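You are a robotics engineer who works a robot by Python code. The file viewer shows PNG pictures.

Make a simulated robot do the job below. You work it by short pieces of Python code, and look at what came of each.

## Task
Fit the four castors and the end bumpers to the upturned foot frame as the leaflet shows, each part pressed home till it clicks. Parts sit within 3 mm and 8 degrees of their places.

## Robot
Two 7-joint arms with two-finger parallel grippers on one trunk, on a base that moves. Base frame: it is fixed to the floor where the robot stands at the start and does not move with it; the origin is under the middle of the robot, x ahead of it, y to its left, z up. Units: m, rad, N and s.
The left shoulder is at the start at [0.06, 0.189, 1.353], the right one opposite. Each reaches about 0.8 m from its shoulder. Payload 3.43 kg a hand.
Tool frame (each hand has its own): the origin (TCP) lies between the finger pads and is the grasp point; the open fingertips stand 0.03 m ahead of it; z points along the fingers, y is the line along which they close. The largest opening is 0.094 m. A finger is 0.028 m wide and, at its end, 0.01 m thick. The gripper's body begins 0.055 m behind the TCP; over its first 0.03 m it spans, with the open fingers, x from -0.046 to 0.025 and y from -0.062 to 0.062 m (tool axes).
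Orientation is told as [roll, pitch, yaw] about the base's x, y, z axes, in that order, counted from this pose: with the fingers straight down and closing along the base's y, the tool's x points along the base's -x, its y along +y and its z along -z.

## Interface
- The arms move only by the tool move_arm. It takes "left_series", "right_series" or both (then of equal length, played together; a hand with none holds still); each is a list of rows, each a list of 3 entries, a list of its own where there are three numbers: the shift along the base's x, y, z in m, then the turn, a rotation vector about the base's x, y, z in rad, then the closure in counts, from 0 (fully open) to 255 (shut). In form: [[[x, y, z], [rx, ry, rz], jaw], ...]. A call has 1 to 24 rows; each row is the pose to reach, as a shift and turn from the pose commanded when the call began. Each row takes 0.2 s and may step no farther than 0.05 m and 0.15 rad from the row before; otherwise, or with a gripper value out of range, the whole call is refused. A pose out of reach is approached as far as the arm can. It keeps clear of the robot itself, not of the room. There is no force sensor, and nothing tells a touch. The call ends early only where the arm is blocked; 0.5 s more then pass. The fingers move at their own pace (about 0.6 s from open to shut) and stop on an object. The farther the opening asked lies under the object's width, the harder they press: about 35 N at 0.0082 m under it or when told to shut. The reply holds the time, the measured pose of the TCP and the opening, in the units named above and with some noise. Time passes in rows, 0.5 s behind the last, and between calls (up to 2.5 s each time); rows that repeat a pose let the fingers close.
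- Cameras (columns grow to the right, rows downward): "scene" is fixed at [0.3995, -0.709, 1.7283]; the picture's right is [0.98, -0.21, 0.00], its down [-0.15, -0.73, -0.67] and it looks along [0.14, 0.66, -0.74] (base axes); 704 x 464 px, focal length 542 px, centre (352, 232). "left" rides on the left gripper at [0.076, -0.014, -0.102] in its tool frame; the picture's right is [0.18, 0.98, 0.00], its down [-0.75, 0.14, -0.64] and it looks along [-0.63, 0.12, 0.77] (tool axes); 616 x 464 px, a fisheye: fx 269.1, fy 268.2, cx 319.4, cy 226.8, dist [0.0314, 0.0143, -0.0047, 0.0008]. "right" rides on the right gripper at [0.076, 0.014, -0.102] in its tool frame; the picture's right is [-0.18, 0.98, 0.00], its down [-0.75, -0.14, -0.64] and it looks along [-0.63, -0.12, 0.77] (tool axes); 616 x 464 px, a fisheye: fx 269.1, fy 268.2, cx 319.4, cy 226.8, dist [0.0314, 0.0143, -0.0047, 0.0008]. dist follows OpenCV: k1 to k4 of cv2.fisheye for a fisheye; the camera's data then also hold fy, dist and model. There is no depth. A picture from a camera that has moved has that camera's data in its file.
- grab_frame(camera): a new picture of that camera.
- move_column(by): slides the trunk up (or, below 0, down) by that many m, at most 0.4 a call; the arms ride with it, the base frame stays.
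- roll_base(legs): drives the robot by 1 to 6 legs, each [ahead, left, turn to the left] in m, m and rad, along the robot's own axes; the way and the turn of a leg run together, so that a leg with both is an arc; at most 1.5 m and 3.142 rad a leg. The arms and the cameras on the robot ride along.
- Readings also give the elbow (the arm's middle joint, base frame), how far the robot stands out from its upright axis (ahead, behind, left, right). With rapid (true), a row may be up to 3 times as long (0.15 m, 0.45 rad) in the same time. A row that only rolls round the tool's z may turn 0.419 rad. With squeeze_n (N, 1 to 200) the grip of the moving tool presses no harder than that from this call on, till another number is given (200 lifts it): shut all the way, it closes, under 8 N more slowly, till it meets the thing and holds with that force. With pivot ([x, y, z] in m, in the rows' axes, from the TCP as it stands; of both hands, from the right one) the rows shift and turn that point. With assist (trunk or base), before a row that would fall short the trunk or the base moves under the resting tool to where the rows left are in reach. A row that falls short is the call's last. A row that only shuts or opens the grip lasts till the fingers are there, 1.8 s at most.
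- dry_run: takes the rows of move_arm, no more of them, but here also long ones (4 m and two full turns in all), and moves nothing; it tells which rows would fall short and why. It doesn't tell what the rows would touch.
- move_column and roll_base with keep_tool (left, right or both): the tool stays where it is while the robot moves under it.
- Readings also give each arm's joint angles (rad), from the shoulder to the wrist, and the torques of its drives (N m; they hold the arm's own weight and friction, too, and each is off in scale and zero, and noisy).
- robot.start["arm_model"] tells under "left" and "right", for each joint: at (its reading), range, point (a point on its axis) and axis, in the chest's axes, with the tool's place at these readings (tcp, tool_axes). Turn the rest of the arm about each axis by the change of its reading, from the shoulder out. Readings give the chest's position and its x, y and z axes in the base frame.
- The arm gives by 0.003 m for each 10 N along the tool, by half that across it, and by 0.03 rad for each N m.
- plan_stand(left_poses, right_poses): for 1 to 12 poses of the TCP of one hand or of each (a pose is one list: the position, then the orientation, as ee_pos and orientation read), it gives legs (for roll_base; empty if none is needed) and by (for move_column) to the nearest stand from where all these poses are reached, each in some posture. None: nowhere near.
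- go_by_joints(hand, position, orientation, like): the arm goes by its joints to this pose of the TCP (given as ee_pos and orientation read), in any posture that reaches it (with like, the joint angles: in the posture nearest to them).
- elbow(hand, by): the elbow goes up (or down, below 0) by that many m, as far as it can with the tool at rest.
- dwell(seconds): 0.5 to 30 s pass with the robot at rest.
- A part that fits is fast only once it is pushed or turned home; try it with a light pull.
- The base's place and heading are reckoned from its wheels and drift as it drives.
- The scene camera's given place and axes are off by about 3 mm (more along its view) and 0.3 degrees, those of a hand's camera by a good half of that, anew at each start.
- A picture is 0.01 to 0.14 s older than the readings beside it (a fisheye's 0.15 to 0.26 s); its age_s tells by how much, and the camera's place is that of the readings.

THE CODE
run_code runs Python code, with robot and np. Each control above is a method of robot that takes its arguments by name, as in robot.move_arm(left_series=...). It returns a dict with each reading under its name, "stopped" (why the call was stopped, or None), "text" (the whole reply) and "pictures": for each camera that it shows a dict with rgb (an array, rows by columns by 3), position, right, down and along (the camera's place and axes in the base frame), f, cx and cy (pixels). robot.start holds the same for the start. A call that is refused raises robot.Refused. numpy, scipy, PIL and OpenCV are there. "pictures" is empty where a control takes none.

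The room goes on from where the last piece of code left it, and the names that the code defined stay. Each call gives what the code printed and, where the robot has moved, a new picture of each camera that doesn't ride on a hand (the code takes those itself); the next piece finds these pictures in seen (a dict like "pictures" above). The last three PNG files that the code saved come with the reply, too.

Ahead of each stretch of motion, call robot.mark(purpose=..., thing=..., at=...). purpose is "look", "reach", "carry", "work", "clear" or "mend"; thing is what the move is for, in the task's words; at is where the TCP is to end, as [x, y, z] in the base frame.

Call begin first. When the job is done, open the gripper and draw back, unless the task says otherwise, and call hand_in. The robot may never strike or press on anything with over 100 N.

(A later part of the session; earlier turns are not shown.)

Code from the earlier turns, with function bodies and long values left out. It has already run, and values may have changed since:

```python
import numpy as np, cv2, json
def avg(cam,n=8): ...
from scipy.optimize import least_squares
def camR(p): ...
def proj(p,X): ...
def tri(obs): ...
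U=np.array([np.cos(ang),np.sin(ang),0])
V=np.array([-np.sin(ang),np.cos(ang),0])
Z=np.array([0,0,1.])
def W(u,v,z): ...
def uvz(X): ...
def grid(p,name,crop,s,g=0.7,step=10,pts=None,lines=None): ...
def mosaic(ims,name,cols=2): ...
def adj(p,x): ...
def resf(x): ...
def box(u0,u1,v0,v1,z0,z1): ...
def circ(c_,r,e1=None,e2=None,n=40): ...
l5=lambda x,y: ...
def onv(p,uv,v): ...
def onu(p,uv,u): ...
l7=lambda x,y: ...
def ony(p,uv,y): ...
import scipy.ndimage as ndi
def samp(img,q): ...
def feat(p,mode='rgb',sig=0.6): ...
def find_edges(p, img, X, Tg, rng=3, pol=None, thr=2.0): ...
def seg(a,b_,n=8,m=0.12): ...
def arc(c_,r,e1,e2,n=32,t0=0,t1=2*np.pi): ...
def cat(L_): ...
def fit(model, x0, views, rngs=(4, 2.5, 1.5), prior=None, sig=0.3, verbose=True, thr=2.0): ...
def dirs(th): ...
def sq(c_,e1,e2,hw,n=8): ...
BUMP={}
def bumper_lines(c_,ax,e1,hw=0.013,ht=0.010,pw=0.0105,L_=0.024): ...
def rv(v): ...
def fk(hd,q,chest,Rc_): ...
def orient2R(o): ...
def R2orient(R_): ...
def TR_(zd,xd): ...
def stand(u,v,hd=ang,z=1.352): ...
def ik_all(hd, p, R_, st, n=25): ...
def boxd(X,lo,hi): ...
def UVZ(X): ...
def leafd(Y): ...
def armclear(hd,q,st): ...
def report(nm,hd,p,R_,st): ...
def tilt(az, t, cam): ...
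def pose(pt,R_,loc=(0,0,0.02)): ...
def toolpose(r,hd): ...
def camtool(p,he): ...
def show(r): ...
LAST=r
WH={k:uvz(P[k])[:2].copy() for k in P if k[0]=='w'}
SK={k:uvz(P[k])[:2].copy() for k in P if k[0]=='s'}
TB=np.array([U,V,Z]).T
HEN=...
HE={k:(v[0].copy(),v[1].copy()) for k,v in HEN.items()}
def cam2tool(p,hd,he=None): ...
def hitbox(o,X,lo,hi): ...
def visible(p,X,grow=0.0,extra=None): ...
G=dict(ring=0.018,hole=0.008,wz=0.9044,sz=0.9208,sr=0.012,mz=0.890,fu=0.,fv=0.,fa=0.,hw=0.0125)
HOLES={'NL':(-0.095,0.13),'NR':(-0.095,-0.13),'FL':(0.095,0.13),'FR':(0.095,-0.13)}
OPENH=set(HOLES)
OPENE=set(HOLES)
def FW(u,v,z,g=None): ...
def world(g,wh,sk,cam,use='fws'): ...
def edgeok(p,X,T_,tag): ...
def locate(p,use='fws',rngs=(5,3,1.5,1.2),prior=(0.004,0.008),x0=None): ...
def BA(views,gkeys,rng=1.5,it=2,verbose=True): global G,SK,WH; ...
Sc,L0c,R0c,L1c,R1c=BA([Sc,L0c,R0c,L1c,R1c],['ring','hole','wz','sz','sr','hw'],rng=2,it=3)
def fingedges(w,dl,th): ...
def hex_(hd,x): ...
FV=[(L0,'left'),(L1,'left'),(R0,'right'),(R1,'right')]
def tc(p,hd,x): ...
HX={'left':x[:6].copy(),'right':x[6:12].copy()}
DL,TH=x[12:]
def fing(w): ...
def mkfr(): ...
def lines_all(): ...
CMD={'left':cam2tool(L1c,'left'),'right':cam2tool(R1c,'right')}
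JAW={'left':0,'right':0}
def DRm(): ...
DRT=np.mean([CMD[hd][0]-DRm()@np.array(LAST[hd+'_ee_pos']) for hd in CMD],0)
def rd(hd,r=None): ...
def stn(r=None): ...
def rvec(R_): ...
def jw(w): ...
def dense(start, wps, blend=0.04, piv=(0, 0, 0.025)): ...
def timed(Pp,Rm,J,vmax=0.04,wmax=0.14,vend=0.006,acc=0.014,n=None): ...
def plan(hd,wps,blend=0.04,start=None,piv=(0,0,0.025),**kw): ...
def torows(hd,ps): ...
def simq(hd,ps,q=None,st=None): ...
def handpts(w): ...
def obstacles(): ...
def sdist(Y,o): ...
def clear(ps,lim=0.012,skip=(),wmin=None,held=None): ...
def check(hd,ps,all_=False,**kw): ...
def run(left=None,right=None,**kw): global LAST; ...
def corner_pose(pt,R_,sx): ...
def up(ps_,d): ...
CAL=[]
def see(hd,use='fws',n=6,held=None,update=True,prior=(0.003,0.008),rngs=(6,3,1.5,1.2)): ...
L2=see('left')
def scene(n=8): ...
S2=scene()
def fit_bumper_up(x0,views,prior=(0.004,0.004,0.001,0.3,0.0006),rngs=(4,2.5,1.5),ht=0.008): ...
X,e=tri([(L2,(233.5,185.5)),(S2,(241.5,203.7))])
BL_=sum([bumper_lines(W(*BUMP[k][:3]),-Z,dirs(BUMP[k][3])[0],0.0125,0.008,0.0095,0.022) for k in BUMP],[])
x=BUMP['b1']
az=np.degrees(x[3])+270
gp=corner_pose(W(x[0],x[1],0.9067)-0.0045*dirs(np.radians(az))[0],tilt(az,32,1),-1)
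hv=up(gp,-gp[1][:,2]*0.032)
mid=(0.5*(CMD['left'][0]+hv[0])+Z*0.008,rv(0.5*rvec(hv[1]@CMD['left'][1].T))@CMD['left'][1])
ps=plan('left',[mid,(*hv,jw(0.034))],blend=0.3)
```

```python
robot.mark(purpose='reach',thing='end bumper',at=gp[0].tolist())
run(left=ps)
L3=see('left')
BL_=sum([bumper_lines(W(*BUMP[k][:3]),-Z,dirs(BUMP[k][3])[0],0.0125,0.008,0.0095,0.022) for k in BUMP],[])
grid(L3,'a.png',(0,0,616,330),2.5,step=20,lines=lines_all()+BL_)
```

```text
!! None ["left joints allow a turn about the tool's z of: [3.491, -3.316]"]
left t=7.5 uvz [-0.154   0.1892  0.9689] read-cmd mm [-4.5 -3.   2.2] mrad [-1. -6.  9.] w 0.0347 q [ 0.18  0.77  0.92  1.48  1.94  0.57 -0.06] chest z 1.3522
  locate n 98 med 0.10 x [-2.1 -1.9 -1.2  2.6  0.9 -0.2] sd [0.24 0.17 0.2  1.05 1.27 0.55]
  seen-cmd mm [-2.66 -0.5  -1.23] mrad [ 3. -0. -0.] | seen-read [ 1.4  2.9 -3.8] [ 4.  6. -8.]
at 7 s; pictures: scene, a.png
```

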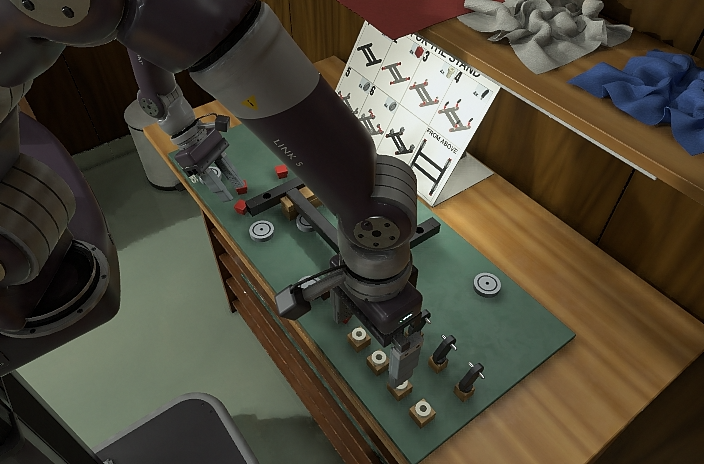

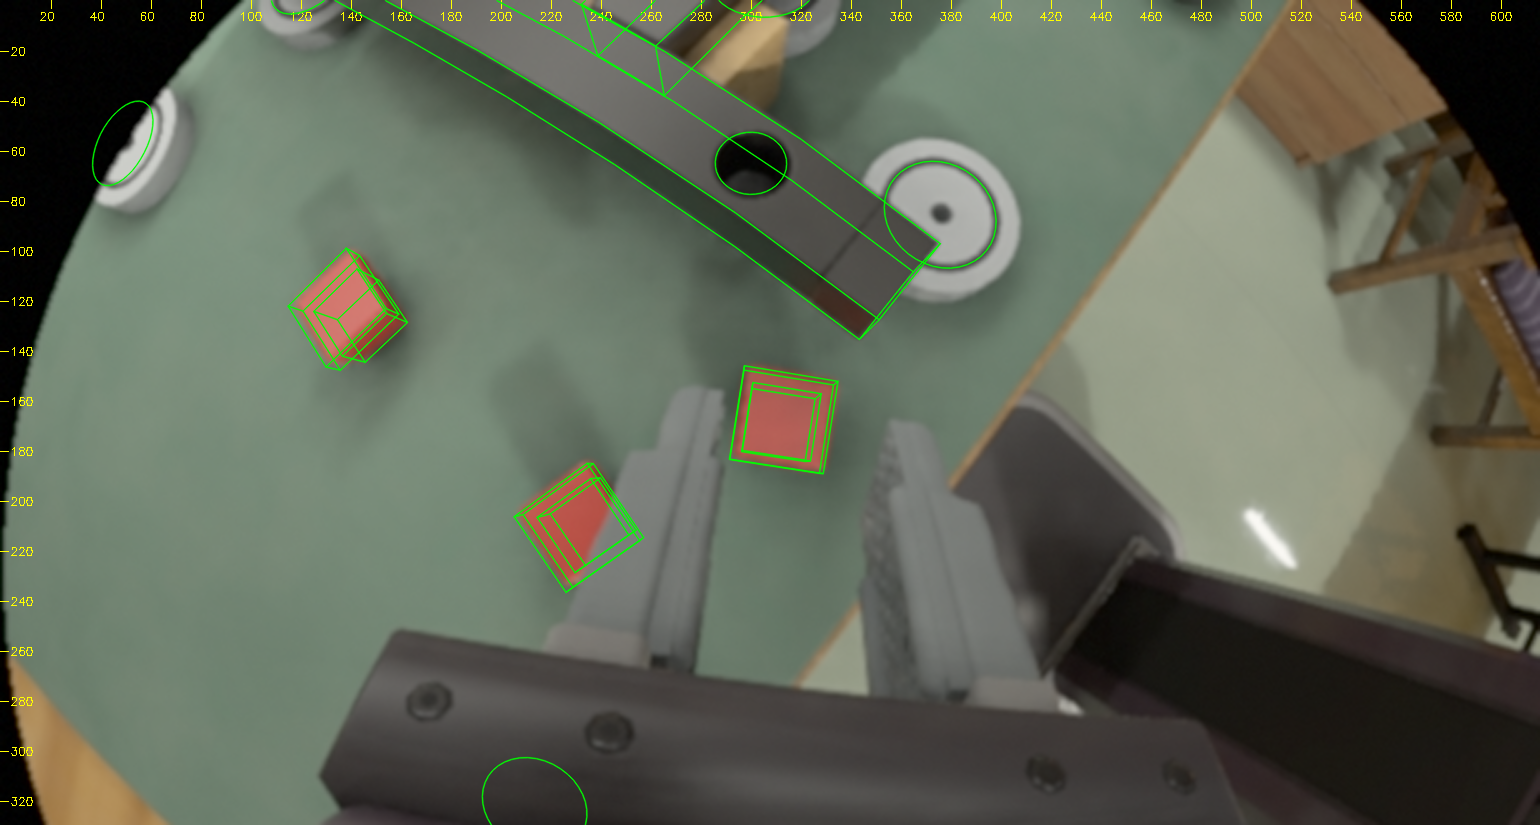

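```python
def fingsel(p,hd,dl,th):
    w=p['w'];Ls=[];cy=HEN[hd][0][1]
    for s in(1,-1):
        y=s*(w/2+dl);y2=s*(w/2+dl+th)
        Ls+=[seg([0.014,y,0.03],[0.014,y2,0.03],6,0.25)]
        if s*(s*w/2-cy)>0.012: Ls+=[seg([0.014,y,0.03],[-0.014,y,0.03],14,0.12),seg([-0.014,y,0.028],[-0.014,y,0.012],8,0.1)]
        Ls+=[seg([0.014,y2,0.026],[0.014,y2,0.012],8,0.1)]
    return cat(Ls)
def fitfing(FV):
    global DL,TH
    x=np.r_[HX['left'],HX['right'],DL,TH]
    sl=lambda x,hd:x[:6] if hd=='left' else x[6:12]
    for rg in(2,1.5):
        E=[find_edges(tc(p,hd,sl(x,hd)),feat(p),*fingsel(p,hd,x[12],x[13]),rg,None,3) for p,hd in FV]
        def raw(x): return [(((proj(tc(p,hd,sl(x,hd)),fingsel(p,hd,x[12],x[13])[0])-e[0])*e[1]).sum(1))[e[2]] for (p,hd),e in zip(FV,E)]
        def rr(x):
            r_=np.concatenate(raw(x))/0.6;return np.r_[np.sign(r_)*np.sqrt(2*np.log1p(r_**2/2))*0.4,x[:12]/np.tile([0.0018]*3+[0.004]*3,2),(x[12]-0.001)/0.002,(x[13]-0.009)/0.002]
        s=least_squares(rr,x,x_scale=1e-3);x=s.x
    print(x*1e3,[np.round(np.median(np.abs(k)),2) for k in raw(x)]);return x
FV+=[(L2,'left'),(L3,'left')]
xx=fitfing(FV)
mosaic([grid(tc(L3,'left',xx[:6]),None,(250,140,400,230),6,g=0.5,lines=fing(0.0347)),grid(L3,None,(110,90,170,155),10,lines=[])],'a.png')
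x=fit_bumper_up(BUMP['b1'],[L3,L2,S2]);print(x[:3],np.degrees(x[3]),x[4]*2)
```

```text
[-0.1349  1.0966  1.7372  0.9163  0.5075  0.9715  0.9661  0.3317 -1.7843 -1.9564 -0.0664  2.9862  1.0534  9.3226] [np.float64(0.24), np.float64(0.16), np.float64(0.16), np.float64(0.17), np.float64(0.24), np.float64(0.44)]
  n 80 / 80 med|r| 0.14 sd*1e3 [0.04 0.05 0.24 5.46 0.04]
[-0.1376  0.1693  0.9143] 27.707820949691286 0.02460420563956122
at 7 s; pictures: a.png
```

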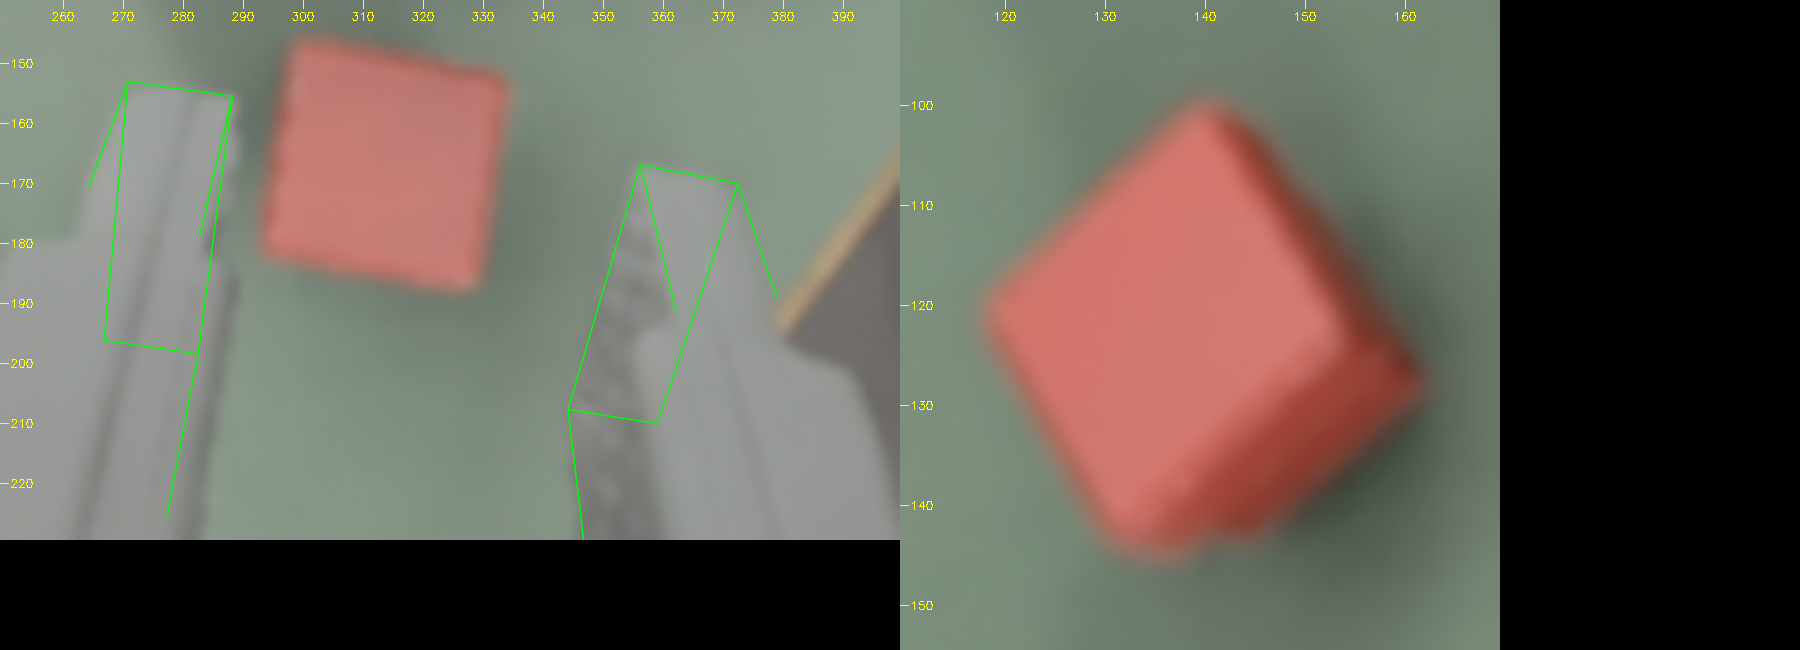

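```python
from scipy.spatial import ConvexHull
from matplotlib.path import Path as MPath
```

```text
Traceback (most recent call last):
  File "code28", line 3, in <module>
    from matplotlib.path import Path as MPath
ModuleNotFoundError: No module named 'matplotlib'
at 7 s; pictures: none, as the robot has not moved
```

```python
from scipy.spatial import ConvexHull
def inpoly(q,poly,m=0.0):
    h=ConvexHull(poly).equations;return (q@h[:,:2].T+h[:,2]).max(1)<m
def sil_samples(p,parts,step=2.0,vis=True,trim=1.0):
    # parts: list of Nx3 vertex arrays; returns list of (part,i,j,t)
    Q=[proj(p,v) for v in parts];out=[]
    for k,(v,q) in enumerate(zip(parts,Q)):
        hv=ConvexHull(q).vertices
        for i,j in zip(hv,np.roll(hv,-1)):
            Ln=np.linalg.norm(q[i]-q[j])
            if Ln<1.0: continue
            n=max(1,int((Ln-2*trim)/step));t=(np.arange(n)+0.5)/n;m=min(trim/Ln,0.45);t=m+t*(1-2*m)
            X=v[i]+t[:,None]*(v[j]-v[i]);qq=proj(p,X);ok=np.ones(n,bool)
            for k2,q2 in enumerate(Q):
                if k2!=k: ok&=~inpoly(qq,q2,0.8)
            if vis: ok&=visible(p,X,0.0005)
            out+=[(k,i,j,tt) for tt in t[ok]]
    return out
def sil_pts(parts,S_):
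    A=np.array([parts[k][i] for k,i,j,t in S_]);B=np.array([parts[k][j] for k,i,j,t in S_]);t=np.array([s[3] for s in S_])[:,None]
    return A+t*(B-A),(B-A)/np.linalg.norm(B-A,axis=1,keepdims=True)
def sqv(hw,z): return [[hw*a,hw*b_,z] for a,b_ in((1,1),(-1,1),(-1,-1),(1,-1))]
BD=dict(hw=0.012,ht=0.010,pw=0.0095,L=0.024,ch=0.002)
def bparts(c_,R_,d=None):
    d=d or BD
    head=np.array(sqv(d['hw']-0.001,0)+sqv(d['hw'],0.001)+sqv(d['hw'],d['ht']))
    plug=np.array(sqv(d['pw'],d['ht'])+sqv(d['pw'],d['L']-d['ch'])+sqv(d['pw']-d['ch'],d['L']))
    return [head@R_.T+c_,plug@R_.T+c_]
def bupR(yaw): return TR_(-Z,dirs(yaw)[0])
def silfit(partf,x0,views,prior,mode='red',rngs=(2.5,1.5,1.2),thr=5,step=2.0,pol=None,sig=0.3):
    x=np.array(x0,float)
    for rg in rngs:
        SS=[sil_samples(p,partf(x,i),step) for i,p in enumerate(views)]
        def mdl(y,i):
            X,T_=sil_pts(partf(y,i),SS[i]);return (X,T_) if pol is None else (X,T_,pol)
        E=[find_edges(p,feat(p,mode),*mdl(x,i)[:2],rg,pol,thr) for i,p in enumerate(views)]
        def rf(y): return np.concatenate([(((proj(p,mdl(y,i)[0])-E[i][0])*E[i][1]).sum(1))[E[i][2]] for i,p in enumerate(views)])
        def rr(y):
            r_=rf(y)/sig;return np.r_[np.sign(r_)*np.sqrt(2*np.log1p(r_**2/2)),(y-np.array(x0))/np.array(prior)]
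        s=least_squares(rr,x,x_scale=np.array(prior));x=s.x
    r_=rf(x);print('  sil n',len(r_),'/',sum(len(k) for k in SS),'med %.2f'%np.median(np.abs(r_)),'sd',np.round(np.sqrt(np.diag(np.linalg.inv(s.jac.T@s.jac)))*1e3,2))
    return x
def sil_lines(p,parts):
    Ls=[]
    for v in parts:
        hv=ConvexHull(proj(p,v)).vertices;Ls.append(v[np.r_[hv,hv[0]]])
    return Ls
VW=[(L3,'b3'),(Sc,'b3'),(L1c,'b3'),(L0c,'b3'),(Sc,'b2'),(L1c,'b2'),(L0c,'b2'),(L3,'b2'),(Sc,'b4'),(R0c,'b4'),(R1c,'b4')]
ks=['b2','b3','b4']
def pf(x,i):
    k=ks.index(VW[i][1]);y=x[3*k:3*k+3];d=dict(hw=x[10],ht=x[11],pw=x[12],L=x[13],ch=x[14]);return bparts(W(y[0],y[1],x[9]),bupR(y[2]),d)
x0=np.r_[np.concatenate([BUMP[k][[0,1,3]] for k in ks]),0.914,0.012,0.009,0.0095,0.023,0.002]
xs=silfit(pf,x0,[v[0] for v in VW],[0.002,0.002,0.1]*3+[0.001,0.001,0.003,0.002,0.003,0.002],step=1.5);print(xs[:9].reshape(3,3),xs[9:]*1e3)
ims=[]
for i,(p,k) in enumerate(VW):
    q=proj(p,W(*BUMP[k][:2],0.906)).astype(int);hw_=30 if p is L3 else 15
    ims.append(grid(p,None,(q[0]-hw_,q[1]-hw_,q[0]+hw_,q[1]+hw_),210//hw_,step=0,lines=sil_lines(p,pf(xs,i))))
mosaic(ims,'a.png',4)
```

```text
sil n 264 / 300 med 0.16 sd [ 0.1   0.1   8.81  0.18  0.07  6.25  0.17  0.17 14.16  0.25  0.06  0.47  0.14  1.62  1.63]
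[[-0.1083  0.2267 -0.3329]
 [-0.0113  0.2168 -0.3056]
 [-0.1208 -0.1781  0.3639]] [913.9742  11.8096   9.4433   9.6836  21.8687   1.3855]
at 7 s; pictures: a.png
```

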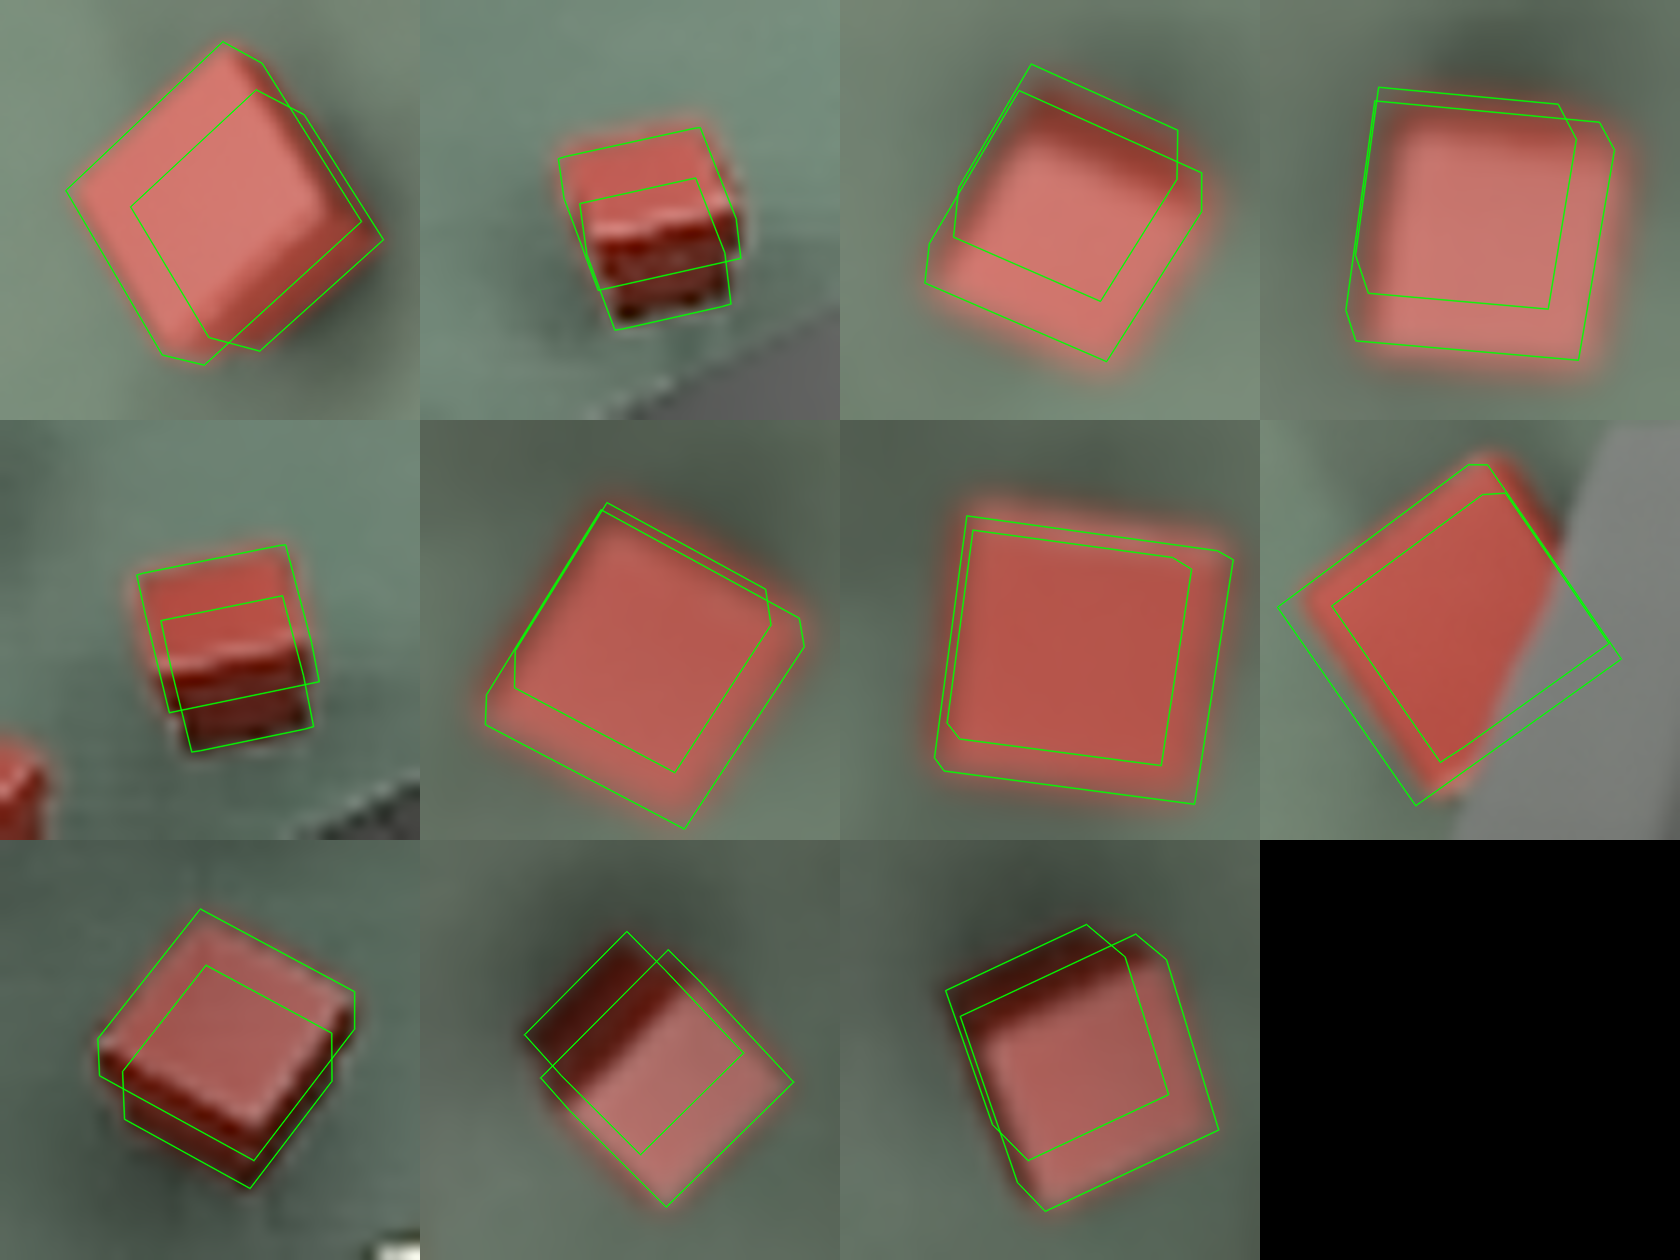

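```python
HX['left']=xx[:6].copy();HX['right']=xx[6:12].copy();DL,TH=xx[12:]
for hd in HE: HE[hd]=hex_(hd,HX[hd])
CMD['left']=cam2tool(L3,'left')
BD=dict(hw=0.012,ht=0.0097,pw=0.0097,L=0.0225,ch=0.0015)
for i,k in enumerate(ks): BUMP[k]=np.array([xs[3*i],xs[3*i+1],0.914,xs[3*i+2],0.012])
def meas_bump(k,views):
    x0=BUMP[k][[0,1,3]];y=silfit(lambda x,i:bparts(W(x[0],x[1],0.914),bupR(x[2])),x0,views,[0.003,0.003,0.1],rngs=(4,2,1.5))
    BUMP[k]=np.array([y[0],y[1],0.914,y[2],0.012]);print(k,y[:2],np.degrees(y[2]),'moved',(y[:2]-x0[:2])*1e3);return BUMP[k]
x=meas_bump('b1',[L3]);az=np.degrees(x[3])+270
gp=corner_pose(W(x[0],x[1],0.9058)-0.004*dirs(np.radians(az))[0],tilt(az,32,1),-1)
ps=plan('left',[gp],vmax=0.015);print(len(ps),clear(ps,skip=('b1',)))
run(left=ps)
L4=see('left')
grid(L4,'a.png',(200,60,440,260),5,step=20,lines=lines_all()+sil_lines(L4,bparts(W(*x[:3]),bupR(x[3]))))
print('corner',uvz(CMD['left'][0]+CMD['left'][1]@np.array([-0.014,0,0.03])),'target',uvz(gp[0]+gp[1]@np.array([-0.014,0,0.03])))
```

```text
sil n 67 / 67 med 0.51 sd [0.06 0.05 5.17]
b1 [-0.1377  0.169 ] 28.043239467935436 moved [-0.1872 -0.742 ]
3 {'fing-t1': (4.4, 2)}
!! None ["left joints allow a turn about the tool's z of: [3.491, -3.316]"]
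left t=8.5 uvz [-0.1407  0.173   0.9405] read-cmd mm [ 0.7 -3.   1.8] mrad [-1. -4.  8.] w 0.0347 q [ 0.12  0.88  0.91  1.37  1.98  0.57 -0.04] chest z 1.3522
  locate n 88 med 0.09 x [-1.9  1.8  3.5 -4.7 -2.3  5.5] sd [0.19 0.14 0.16 0.99 1.21 0.53]
  seen-cmd mm [-0.94  1.6   3.56] mrad [-5. -0.  6.] | seen-read [-1.5  4.8  1.5] [-4.  5. -3.]
corner [-0.1405  0.174   0.9093] target [-0.1395  0.1725  0.9058]
at 8 s; pictures: scene, a.png
```

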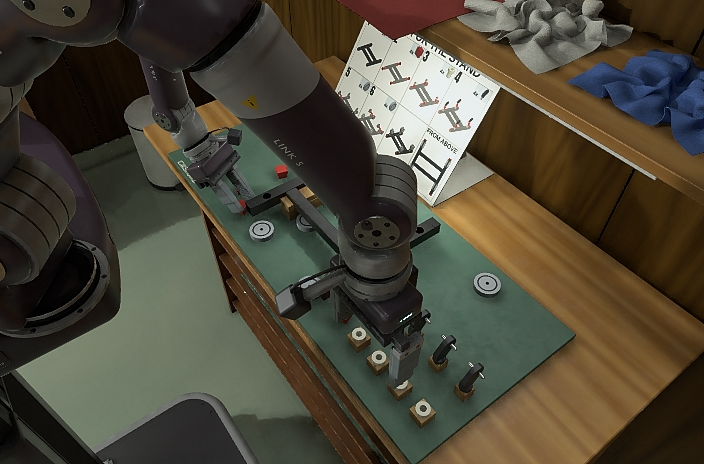

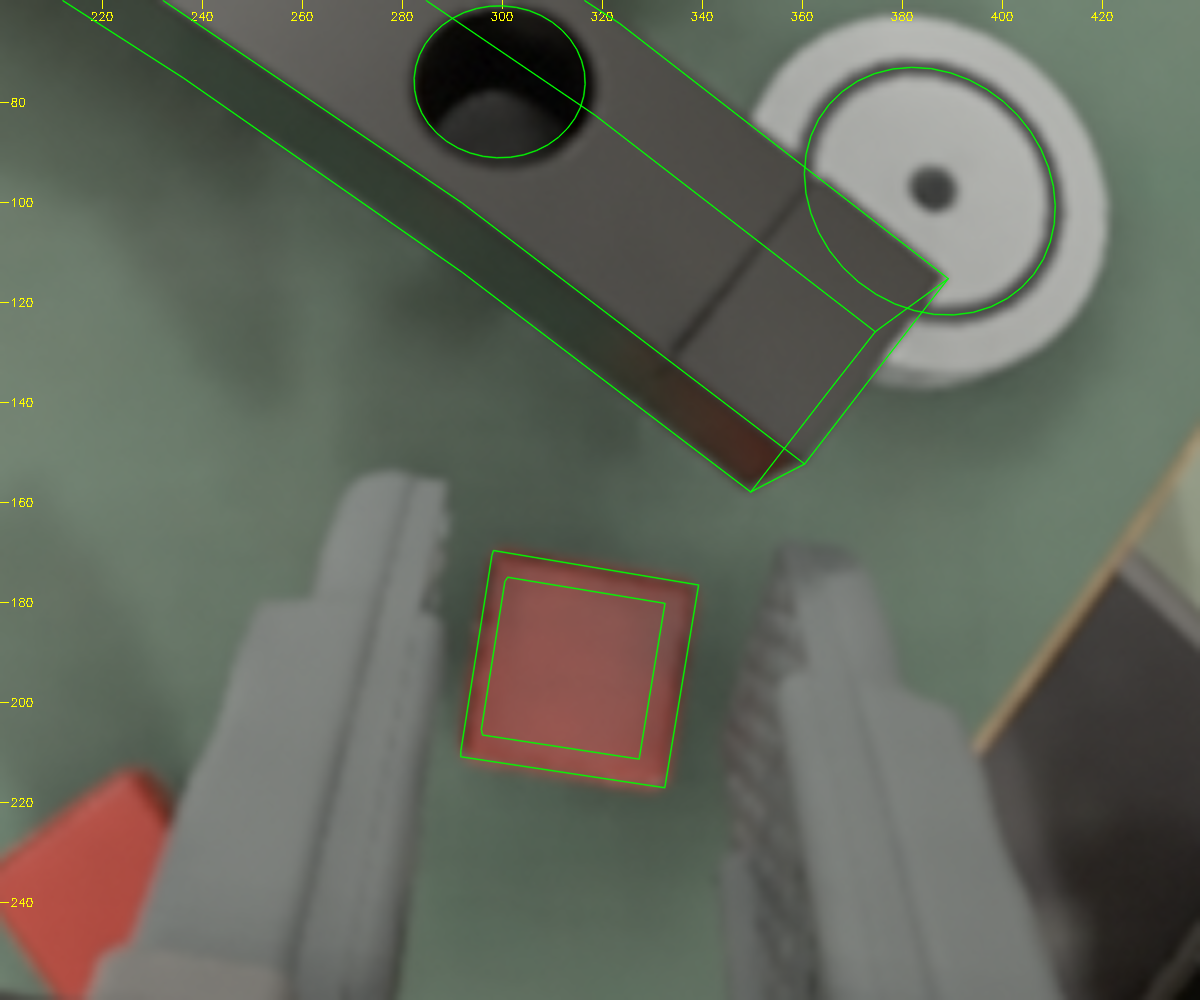

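```python
def cand_edges(p,img,X,Tg,rng,pol,thr=2.0,K=4):
    q=proj(p,X);t=proj(p,X+Tg*1e-4)-q;t/=np.linalg.norm(t,axis=1,keepdims=True)+1e-12;n=np.stack([-t[:,1],t[:,0]],1)
    s=np.arange(-rng-0.5,rng+0.51,0.25)
    pr=np.mean([samp(img,q[:,None,:]+s[None,:,None]*n[:,None,:]+k*t[:,None,:]) for k in (-1,0,1)],0)
    g=(pr[:,4:]-pr[:,:-4]);s2=s[2:-2];Gm=np.linalg.norm(g,axis=2)/np.sqrt(g.shape[2]);pol=np.broadcast_to(pol,(len(X),))
    Gm=np.where((np.abs(pol)==1)[:,None],g.mean(2)*pol[:,None],Gm)
    pm=pr.mean(2);D=(ndi.gaussian_filter1d(pm,7,axis=1,mode='nearest')-ndi.gaussian_filter1d(pm,2,axis=1,mode='nearest'))[:,2:-2]
    Gm=np.where((pol==2)[:,None],D,Gm)
    a_,b_,c_=Gm[:,:-2],Gm[:,1:-1],Gm[:,2:];pk=(b_>a_)&(b_>=c_)&(b_>thr)
    off=s2[1:-1]+0.25*np.clip(0.5*(a_-c_)/np.minimum(a_-2*b_+c_,-1e-9),-1,1);st=np.where(pk,b_,0)
    idx=np.argsort(-st,1)[:,:K];r_=np.arange(len(X))[:,None];O=off[r_,idx];St=st[r_,idx]
    H,Wd=img.shape[:2];St*=((q[:,0]>3)&(q[:,0]<Wd-4)&(q[:,1]>3)&(q[:,1]<H-4))[:,None]
    Wt=np.sqrt(St/np.maximum(St.max(1,keepdims=True),1e-6))*np.minimum(1,St/(3*thr))
    return q,n,O,Wt
def emfit(projf,x0,prior,cand,sigs=(3,1.5,0.8,0.4,0.3),wt=None,xinit=None):
    # projf(x)->Nx2 ; cand=(q,n,O,Wt)
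    q,n,O,Wt=cand;x0=np.array(x0,float);x=x0.copy() if xinit is None else np.array(xinit,float);prior=np.array(prior,float);wt=np.ones(len(q)) if wt is None else wt
    for sg in sigs:
        f0=((projf(x)-q)*n).sum(1);J=np.stack([(((projf(x+np.eye(len(x))[i]*prior[i]*0.01)-q)*n).sum(1)-f0)/(prior[i]*0.01) for i in range(len(x))],1);xl=x.copy()
        for it in range(12):
            f=f0+J@(x-xl);k=Wt*np.exp(-(f[:,None]-O)**2/(2*sg*sg));ks_=k.sum(1);w=wt*ks_/(ks_+0.08);tg=(k*O).sum(1)/np.maximum(ks_,1e-12)
            s2=max(sg,0.45)**2;A=(J*w[:,None]).T@J/s2+np.diag(1/prior**2);x=x+np.linalg.solve(A,(J*w[:,None]).T@(tg-f)/s2-(x-x0)/prior**2)
    return x,w,tg-f,np.sqrt(np.diag(np.linalg.inv(A))),np.log(ks_+0.08).sum()
G.update(seam=0.1255,wh=0.0033,mu=-0.19)
EXTRA={}   # further fixed features: name -> function(cam)-> list of ((X,T),pol)
def world(g,wh,sk,cam,use='fws'):
    Ls=[];oy=uvz(cam['position'])
    def add(xt,pol,tag): Ls.append((xt[0],xt[1],np.full(len(xt[0]),pol),[tag]*len(xt[0])))
    hw=g['hw']
    if 'f' in use:
        for k in OPENH: add(arc(FW(*HOLES[k],0.945,g),g['hole'],U,V,28),-1*-1,'hole')
        for sv in(1,-1):
            for s in(1,-1):
                v=sv*0.13+s*hw;add(seg(FW(-0.14,v,0.945,g),FW(0.14,v,0.945,g),70,0.012),0,'top')
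                if (oy[1]-v)*s>0.01: add(seg(FW(-0.14,v,0.945-2*hw,g),FW(0.14,v,0.945-2*hw,g),70,0.012),0,'bot')
                u=sv*0.045+s*hw;add(seg(FW(u,-0.1175,0.945,g),FW(u,0.1175,0.945,g),40,0.03),0,'top')
                if (oy[0]-u)*s>0.01: add(seg(FW(u,-0.08,0.945-2*hw,g),FW(u,0.08,0.945-2*hw,g),26,0.02),0,'bot')
        for k in OPENE:
            su=np.sign(HOLES[k][0]);u=su*0.14;v=HOLES[k][1];add(seg(FW(u,v-hw,0.945,g),FW(u,v+hw,0.945,g),8),0,'end')
            if (oy[0]-u)*su>0.03:
                for a_,b_ in(((-1,0),(-1,1)),((1,0),(1,1)),((-1,1),(1,1))): add(seg(FW(u,v+a_[0]*hw,0.945-2*hw*a_[1],g),FW(u,v+b_[0]*hw,0.945-2*hw*b_[1],g),8),0,'end')
    if 'w' in use:
        for k in wh:
            add(arc(W(*wh[k],g['wz']),g['ring'],U,V,40),2,k)
            if np.linalg.norm(W(*wh[k],0.9)-cam['position'])<0.3: add(arc(W(*wh[k],g['wz']),g['wh'],U,V,12),1,k)
    if 's' in use:
        for k in sk: add(arc(W(*sk[k],g['sz']),g['sr'],U,V,24),-1,k)
    if 'm' in use: add(seg(W(g['mu'],-0.44,0.89),W(g['mu'],0.44,0.89),60,0.0),0,'mat')
    for k,f in EXTRA.items():
        for xt,pol in f(cam): add(xt,pol,k)
    return np.concatenate([l[0] for l in Ls]),np.concatenate([l[1] for l in Ls]),np.concatenate([l[2] for l in Ls]),np.array(sum([l[3] for l in Ls],[]))
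def locate(p,use='fws',rngs=None,prior=(0.003,0.005),x0=None,piv=None):
    img=feat(p,'rgb');X,T_,pol,tag=world(G,WH,SK,p,use);pr=np.array([prior[0]]*3+[prior[1]]*3)
    pv=np.array(p['position']) if 'hd' not in p else cam2tool(p,p['hd'])[0]
    def ad(x): return adj(p,np.r_[x[:3]+(rv(x[3:])-np.eye(3))@(p['position']-pv),x[3:]])
    x=np.zeros(6) if x0 is None else np.array(x0,float)
    for rg,sigs in((9,(3,2,1.2,0.7)),(3,(0.8,0.5,0.35))):
        q=ad(x);v=edgeok(q,X,T_,tag);Xs=X[v];cand=cand_edges(q,img,Xs,T_[v],rg,pol[v])
        x,w,r_,sd,sc=emfit(lambda y:proj(ad(y),Xs),np.zeros(6),pr,cand,sigs,xinit=x)
    q=ad(x);tg=tag[v];has=cand[3].max(1)>0
    print('  locate',{k:'%d/%d'%((w[tg==k]>0.5).sum(),(has&(tg==k)).sum()) for k in np.unique(tg) if (has&(tg==k)).sum()},'med %.2f'%np.median(np.abs(r_[w>0.5])),'sd',np.round(sd*1e3,2));q['E']=(Xs,w,r_,tg)
    return q
# polarity check on a known picture
X,T_,pol,tag=world(G,WH,SK,L1c);v=edgeok(L1c,X,T_,tag)&(tag=='hole')
for s in(1,-1): print(s,cand_edges(L1c,feat(L1c),X[v],T_[v],1.5,s)[3].max(1).mean())
def recam(p,t,R_):
    q=dict(p);hd=p['hd'];q['position']=t+R_@HE[hd][0];q['right'],q['down'],q['along']=(R_@HE[hd][1]).T;return q
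L4=locate(recam(L4,*gp));t,R_=cam2tool(L4,'left');print((t-gp[0])@TB*1e3,rvec(R_@gp[1].T)@TB*1e3)
L3n=locate(L3);print((L3n['position']-L3['position'])@TB*1e3)
grid(L4,'a.png',(200,40,440,260),5,step=20,lines=lines_all()+sil_lines(L4,bparts(W(*x[:3]),bupR(x[3]))))
```

```text
1 1.0
-1 0.0
  locate {np.str_('bot'): '21/21', np.str_('end'): '8/8', np.str_('hole'): '11/28', np.str_('top'): '65/66', np.str_('w2'): '40/40'} med 0.10 sd [0.07 0.08 0.21 1.36 1.77 0.69]
[-1.0623  1.7156  3.5602] [-5.8828 -1.6314  5.8647]
  locate {np.str_('bot'): '27/27', np.str_('end'): '8/8', np.str_('hole'): '13/28', np.str_('top'): '65/66', np.str_('w2'): '41/41'} med 0.11 sd [0.13 0.12 0.27 1.53 1.95 0.81]
[-0.4307  0.0145 -0.0233]
at 8 s; pictures: a.png
```

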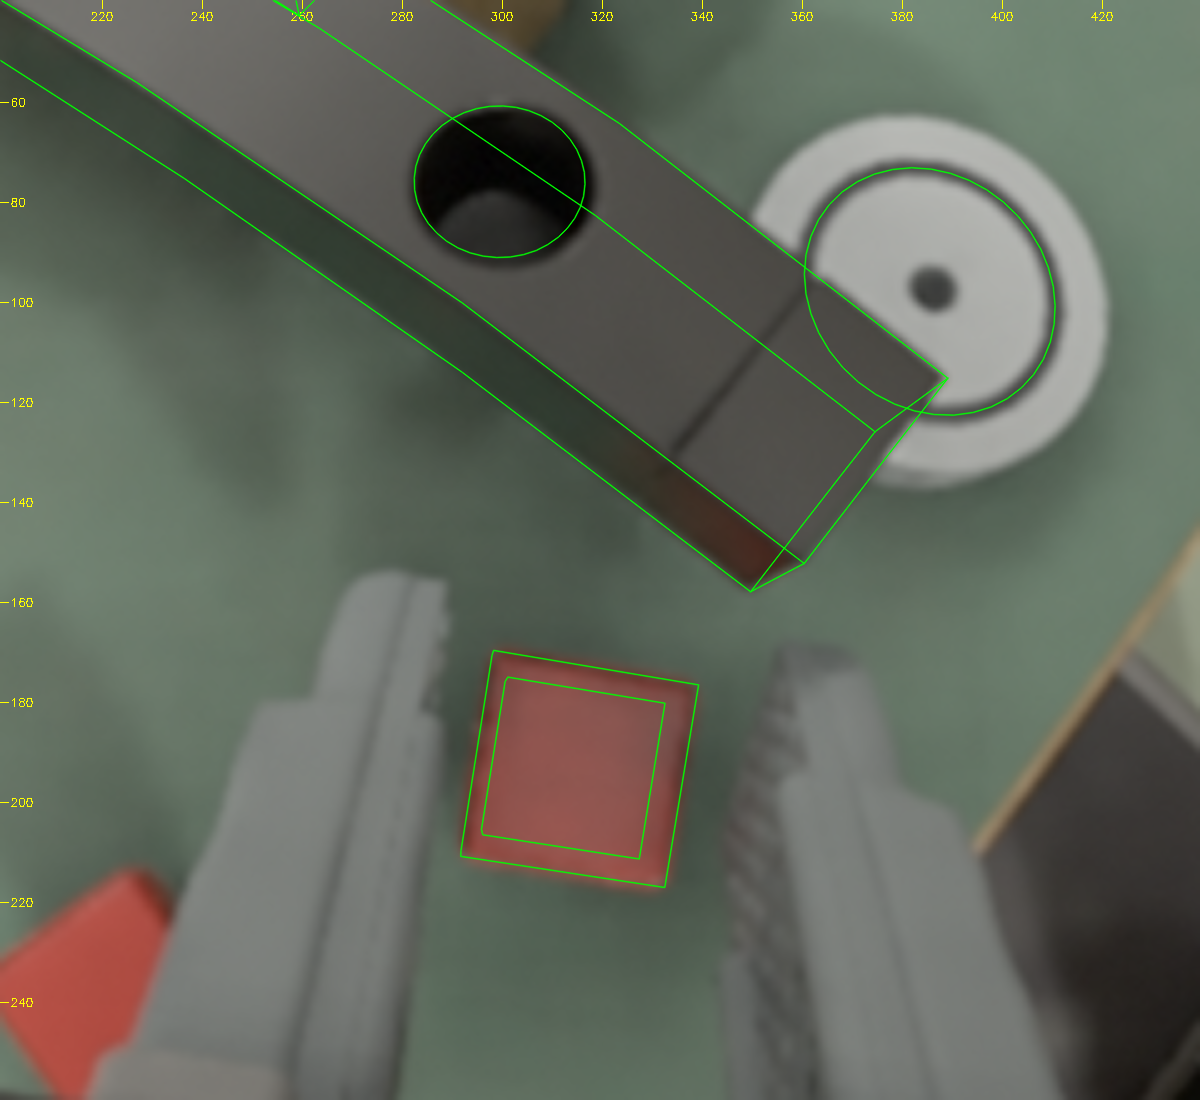

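```python
G.update(hh=0.024,ue=0.14,hu=0.095,hv=0.13,xu=0.045)
def world(g,wh,sk,cam,use='fws'):
    Ls=[];oy=uvz(cam['position'])
    def add(xt,pol,tag): Ls.append((xt[0],xt[1],np.full(len(xt[0]),pol),[tag]*len(xt[0])))
    hw=g['hw'];zb=0.945-g['hh'];ue=g['ue']
    if 'f' in use:
        for k in sorted(OPENH): add(arc(FW(np.sign(HOLES[k][0])*g['hu'],np.sign(HOLES[k][1])*g['hv'],0.945,g),g['hole'],U,V,28),1,'hole')
        for sv in(1,-1):
            for s in(1,-1):
                v=sv*g['hv']+s*hw;add(seg(FW(-ue,v,0.945,g),FW(ue,v,0.945,g),70,0.012),0,'top')
                if (oy[1]-(sv*0.13+s*0.012))*s>0.01: add(seg(FW(-ue,v,zb,g),FW(ue,v,zb,g),70,0.012),0,'bot')
                u=sv*g['xu']+s*hw;add(seg(FW(u,-0.1175,0.945,g),FW(u,0.1175,0.945,g),40,0.03),0,'top')
                if (oy[0]-(sv*0.045+s*0.012))*s>0.01: add(seg(FW(u,-0.08,zb,g),FW(u,0.08,zb,g),26,0.02),0,'bot')
        for k in sorted(cam.get('opene',OPENE)):
            su=np.sign(HOLES[k][0]);u=su*ue;v=np.sign(HOLES[k][1])*g['hv'];add(seg(FW(u,v-hw,0.945,g),FW(u,v+hw,0.945,g),8),0,'end')
            if (oy[0]-su*0.14)*su>0.03:
                for a_,b_ in(((-1,0),(-1,1)),((1,0),(1,1)),((-1,1),(1,1))): add(seg(FW(u,v+a_[0]*hw,0.945-g['hh']*a_[1],g),FW(u,v+b_[0]*hw,0.945-g['hh']*b_[1],g),8),0,'end')
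    if 'w' in use:
        for k in wh:
            add(arc(W(*wh[k],g['wz']),g['ring'],U,V,40),2,k)
            if np.linalg.norm(W(*WH[k],0.9)-cam['position'])<0.3: add(arc(W(*wh[k],g['wz']),g['wh'],U,V,12),1,k)
    if 's' in use:
        for k in sk: add(arc(W(*sk[k],g['sz']),g['sr'],U,V,24),-1,k)
    if 'm' in use: add(seg(W(g['mu'],-0.44,0.89),W(g['mu'],0.44,0.89),60,0.0),0,'mat')
    for k,f in EXTRA.items():
        for xt,pol in f(cam): add(xt,pol,k)
    return np.concatenate([l[0] for l in Ls]),np.concatenate([l[1] for l in Ls]),np.concatenate([l[2] for l in Ls]),np.array(sum([l[3] for l in Ls],[]),dtype=object)
def BA2(views,gkeys,intr=False,it=2,pp=(0.003,0.006),use='fws'):
    global G,WH,SK
    for _ in range(it):
        wk=list(WH);sk=list(SK);nv=len(views);ng=len(gkeys)+2*len(wk)+2*len(sk);cams=['left','right']
        def un(y):
            g=dict(G)
            for i,k in enumerate(gkeys): g[k]=G[k]+y[i]
            o=len(gkeys);wh={k:WH[k]+y[o+2*i:o+2*i+2] for i,k in enumerate(wk)};o+=2*len(wk)
            return g,wh,{k:SK[k]+y[o+2*i:o+2*i+2] for i,k in enumerate(sk)}
        N=6*nv+ng+2;Js=[];Os=[];Ws=[];Tg=[];Vi=[]
        for i,p in enumerate(views):
            X,T_,pol,tag=world(G,WH,SK,p,use);v=edgeok(p,X,T_,tag);q,n,O,Wt=cand_edges(p,feat(p),X[v],T_[v],3,pol[v]);J=np.zeros((v.sum(),N));e=1e-5
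            for k in range(6): J[:,6*i+k]=((proj(adj(p,np.eye(6)[k]*e),X[v])-q)*n).sum(1)/e
            for k in range(ng): J[:,6*nv+k]=((proj(p,world(*un(np.eye(ng)[k]*e),p,use)[0][v])-q)*n).sum(1)/e
            if intr and 'hd' in p: J[:,6*nv+ng+cams.index(p['hd'])]=((q-[p['cx'],p['cy']])*n).sum(1)
            Js.append(J);Os.append(O);Ws.append(Wt);Tg.append(tag[v]);Vi.append(np.full(v.sum(),i))
        J=np.concatenate(Js);O=np.concatenate(Os);Wt=np.concatenate(Ws);Tg=np.concatenate(Tg);Vi=np.concatenate(Vi)
        pr=np.r_[np.tile([pp[0]]*3+[pp[1]]*3,nv),[0.002]*ng,0.01,0.01];x=np.zeros(N)
        for sg in(1.2,0.8,0.5,0.4):
            for _2 in range(8):
                f=J@x;k=Wt*np.exp(-(f[:,None]-O)**2/(2*sg*sg));ks_=k.sum(1);w=ks_/(ks_+0.08);tg=(k*O).sum(1)/np.maximum(ks_,1e-12)
                A=(J*w[:,None]).T@J/0.2+np.diag(1/pr**2);x=np.linalg.solve(A,(J*w[:,None]).T@tg/0.2)
        r_=tg-J@x;G,WH,SK=un(x[6*nv:6*nv+ng]);views=[adj(p,x[6*i:6*i+6]) for i,p in enumerate(views)]
    for i in range(nv): print(i,{t:'%.2f'%np.median(r_[(Vi==i)&(Tg==t)&(w>0.3)]) for t in sorted(set(Tg[(Vi==i)&(w>0.3)]))},'med %.2f'%np.median(np.abs(r_[(Vi==i)&(w>0.3)])))
    sd=np.sqrt(np.diag(np.linalg.inv(A)));print({k:(round(float(G[k])*1e3,2),round(sd[6*nv+i]*1e3,2)) for i,k in enumerate(gkeys)},'focal',x[-2:],sd[-2:])
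    return views
old=[Sc,L0c,R0c,L1c,R1c,L2,L3,L4]
new=BA2(old,['ring','hole','wz','sz','sr','hw','hh','ue','wh','xu'],intr=True)
for a_,b_ in zip(old,new): print((b_['position']-a_['position'])@TB*1e3,rvec(camR(b_)@camR(a_).T)@TB*1e3)
print(WH,SK)
for c_,p in zip(CAL,new[5:]):
    t,R_=cam2tool(p,'left');print('vis',uvz(t),'read',uvz(DRm()@c_['read'][0]+DRT),'raw',uvz(DRm()@c_['raw'][0]+DRT),rvec(R_@(DRm()@c_['read'][1]).T)@TB*1e3)
```

```text
0 {'bot': '0.11', 'end': '-0.04', 'hole': '-0.07', 's1': '-0.04', 's2': '-0.12', 's3': '-0.06', 's4': '-0.00', 'top': '0.01', 'w1': '-0.13', 'w2': '-0.04', 'w3': '0.02', 'w4': '-0.10', 'w5': '-0.04', 'w6': '-0.06', 'w7': '-0.00', 'w8': '0.01'} med 0.10
1 {'bot': '0.09', 'end': '-0.10', 'hole': '-0.34', 's1': '0.30', 's2': '0.20', 's3': '0.32', 's4': '0.36', 'top': '0.04', 'w1': '0.10', 'w2': '0.16', 'w3': '-0.00', 'w4': '-0.05', 'w5': '-0.01', 'w6': '-0.01'} med 0.17
2 {'bot': '0.17', 'end': '-0.10', 'hole': '-0.24', 's3': '-0.13', 's4': '-0.09', 'top': '-0.08', 'w2': '-0.10', 'w3': '-0.07', 'w5': '-0.11', 'w7': '-0.30'} med 0.14
3 {'bot': '0.09', 'end': '0.01', 'hole': '-0.30', 's1': '0.20', 'top': '0.03', 'w1': '0.05', 'w2': '0.11', 'w3': '-0.02', 'w4': '-0.14', 'w6': '-0.12', 'w8': '-0.39'} med 0.16
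4 {'bot': '0.13', 'end': '-0.07', 'hole': '-0.18', 's1': '-0.05', 's2': '-0.12', 's3': '-0.07', 's4': '-0.11', 'top': '-0.07', 'w2': '-0.15', 'w3': '-0.03', 'w4': '-0.36', 'w5': '-0.21', 'w6': '-0.17'} med 0.18
5 {'bot': '-0.02', 'end': '-0.53', 'hole': '0.24', 'top': '0.15', 'w2': '-0.05', 'w5': '0.14'} med 0.25
6 {'bot': '-0.04', 'end': '0.25', 'hole': '0.26', 'top': '0.05', 'w2': '0.06', 'w5': '0.60'} med 0.11
7 {'bot': '-0.06', 'end': '0.20', 'hole': '0.46', 'top': '0.09', 'w2': '0.12'} med 0.15
{'ring': (17.16, np.float64(0.03)), 'hole': (8.43, np.float64(0.03)), 'wz': (904.69, np.float64(0.1)), 'sz': (921.5, np.float64(0.2)), 'sr': (12.04, np.float64(0.05)), 'hw': (12.11, np.float64(0.02)), 'hh': (23.51, np.float64(0.08)), 'ue': (139.67, np.float64(0.07)), 'wh': (3.06, np.float64(0.06)), 'xu': (44.7, np.float64(0.04))} focal [-0.0011  0.0042] [0.0016 0.0027]
[ 1.8484 -0.5875 -1.9711] [1.5226 0.6552 0.9841]
[ 0.2663 -0.3369 -0.4867] [-0.0442  0.2035  1.0708]
[ 0.347  -1.7731  1.3438] [3.9607 1.16   3.6798]
[ 0.2507 -0.7332 -0.3389] [ 0.7411 -0.0215  1.5148]
[-0.0485 -1.496   0.468 ] [3.9204 0.49   2.7411]
[-0.7943  0.6212 -2.4861] [-7.2898 -5.5306  1.0346]
[0.4353 0.3007 0.1846] [-0.8475  0.8256 -0.2233]
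[1.0761 0.1801 0.2712] [-0.3647  4.9064 -0.8076]
{'w1': array([-0.145 ,  0.3091]), 'w2': array([-0.1359,  0.0904]), 'w3': array([-0.1364, -0.0894]), 'w4': array([0.1343, 0.2216]), 'w8': array([ 0.1356, -0.2816]), 'w7': array([ 0.0244, -0.1439]), 'w5': array([-0.0437,  0.0564]), 'w6': array([0.0999, 0.1333])} {'s1': array([-0.13  , -0.2347]), 's2': array([-0.1301, -0.2897]), 's3': array([-0.1301, -0.3446]), 's4': array([-0.1303, -0.3996])}
vis [-0.1579  0.2216  0.9754] read [-0.1596  0.2185  0.9781] raw [-0.1589  0.2172  0.9776] [-0.7615 -5.1417 -6.4165]
vis [-0.1517  0.192   0.966 ] read [-0.154   0.1892  0.9689] raw [-0.1531  0.1882  0.9698] [ 1.7215  8.3133 -8.8272]
vis [-0.142   0.1779  0.9426] read [-0.1407  0.173   0.9405] raw [-0.1411  0.1728  0.9408] [-5.6624  7.4203 -3.2172]
at 8 s; pictures: none, as the robot has not moved
```

```python
Sc,L0c,R0c,L1c,R1c=new[:5]
CMD['left']=gp
L4b=see('left',update=False);print(L4b['age_s'],L4['age_s'],uvz(DRm()@L4b['raw'][0]+DRT),uvz(DRm()@L4['raw'][0]+DRT))
print(np.abs(L4b['rgb']-L4['rgb']).mean())
x=meas_bump('b1',[L4b])
t,R_=L4b['tool'];print('corner',uvz(t+R_@np.array([-0.014,0,0.03])),'target',uvz(gp[0]+gp[1]@np.array([-0.014,0,0.03])))
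```

```text
locate {'bot': '21/21', 'end': '8/8', 'hole': '23/28', 'top': '65/65', 'w2': '40/40'} med 0.13 sd [0.07 0.07 0.2  1.39 1.74 0.67]
  seen-cmd mm [-0.57  1.75  4.05] mrad [-7.  3.  5.] | seen-read [-1.1  5.   2. ] [-6.  8. -3.]
0.207 0.207 [-0.1242  0.1706  1.0678] [-0.1242  0.1706  1.0678]
1.1316449205727221
  sil n 73 / 77 med 0.33 sd [0.04 0.04 4.19]
b1 [-0.1373  0.1689] 28.463878382461395 moved [ 0.3511 -0.105 ]
corner [-0.1402  0.1741  0.9098] target [-0.1395  0.1725  0.9058]
at 8 s; pictures: none, as the robot has not moved
```

```python
LAST=robot.dwell(seconds=0.5);print(LAST['clock'],uvz(rd('left')[0]),(rd('left')[0]-gp[0])@TB*1e3)
L4c=see('left',update=False);print(np.abs(L4c['rgb']-L4['rgb']).mean())
x=meas_bump('b1',[L4c])
t,R_=L4c['tool'];print('corner',uvz(t+R_@np.array([-0.014,0,0.03])),'target',uvz(gp[0]+gp[1]@np.array([-0.014,0,0.03])))
```

```text
9.0 [-0.1407  0.1732  0.9409] [ 0.6803 -2.8263  2.2057]
  locate {'bot': '20/20', 'end': '7/8', 'hole': '20/28', 'top': '65/66', 'w2': '39/39'} med 0.14 sd [0.07 0.07 0.2  1.37 1.75 0.66]
  seen-cmd mm [ 0.71 -0.32  0.87] mrad [-8.  1.  5.] | seen-read [ 0.1  2.8 -1.6] [-7.  7. -3.]
1.9354367645046526
  sil n 78 / 78 med 0.33 sd [0.04 0.04 4.06]
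b1 [-0.1373  0.1689] 27.597740255408304 moved [-0.0005  0.0203]
corner [-0.1389  0.1721  0.9066] target [-0.1395  0.1725  0.9058]
at 9 s; pictures: scene
```

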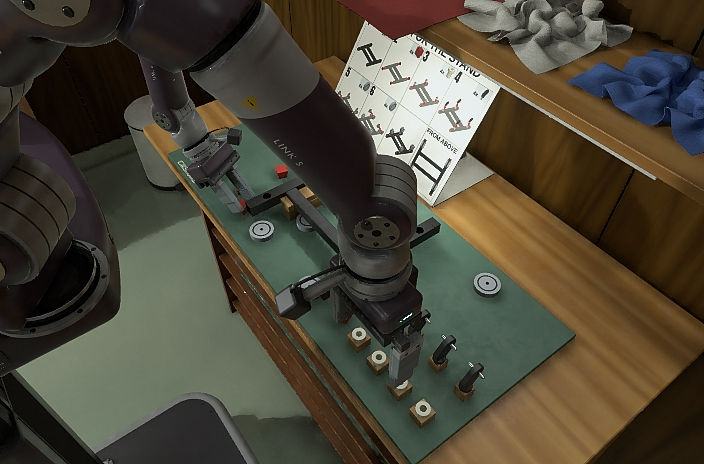

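```python
CMD['left']=L4c['tool']
_run=run
def run(left=None,right=None,hold=1,**kw):
    left=left and list(left)+[left[-1]]*hold;right=right and list(right)+[right[-1]]*hold
    return _run(left,right,**kw)
def _run(left=None,right=None,**kw):
    global LAST
    S_={k:list(v) for k,v in(('left',left),('right',right)) if v}
    n=max(len(v) for v in S_.values())
    for v in S_.values(): v+=[v[-1]]*(n-len(v))
    k=int(np.ceil(n/24));sz=int(np.ceil(n/k))
    for i in range(0,n,sz):
        r=robot.move_arm(**{hd+'_series':torows(hd,v[i:i+sz]) for hd,v in S_.items()},**kw);LAST=r
        for hd,v in S_.items(): e=v[i:i+sz][-1];CMD[hd]=(e[0].copy(),e[1].copy());JAW[hd]=e[2]
        extra=[l for l in r['text'].split('\n') if not l.split(':')[0] in robot.start and 'joints allow' not in l]
        if r['stopped'] or extra:
            print('!!',r['stopped'],extra)
            if r['stopped']: raise RuntimeError('stopped')
    for hd in S_: state(hd)
    return r
def state(hd):
    r=LAST;t,R_=rd(hd);print(hd,'t=%.1f'%r['clock'],'uvz',uvz(t),'read-cmd mm',np.round((t-CMD[hd][0])@TB*1e3,1),'mrad',np.round(rvec(R_@CMD[hd][1].T)@TB*1e3),'w',r[hd+'_gripper_width'],'q',np.round(r[hd+'_joint angles'],2),'chest z',r['chest position'][2])
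def grip(hd,j=255,**kw): return run(**{hd:[(*CMD[hd],j)]},hold=0,**kw)
grip('left')
L5=see('left',update=False)
grid(L5,'a.png',(240,120,400,260),7,step=20,lines=sil_lines(L5,bparts(W(*x[:3]),bupR(x[3]))))
```

```text
left t=9.5 uvz [-0.1405  0.1733  0.9401] read-cmd mm [ 0.3 -2.5  0.6] mrad [ 7. -7.  4.] w 0.0235 q [ 0.12  0.88  0.91  1.37  1.98  0.57 -0.04] chest z 1.3522
  locate {'bot': '17/17', 'end': '8/8', 'hole': '20/28', 'top': '63/63', 'w2': '39/39'} med 0.15 sd [0.06 0.07 0.2  1.39 1.75 0.67]
  seen-cmd mm [ 0.27  0.08 -0.84] mrad [1. 2. 0.] | seen-read [ 0.2  2.7 -1.6] [-6.  9. -4.]
at 10 s; pictures: scene, a.png
```

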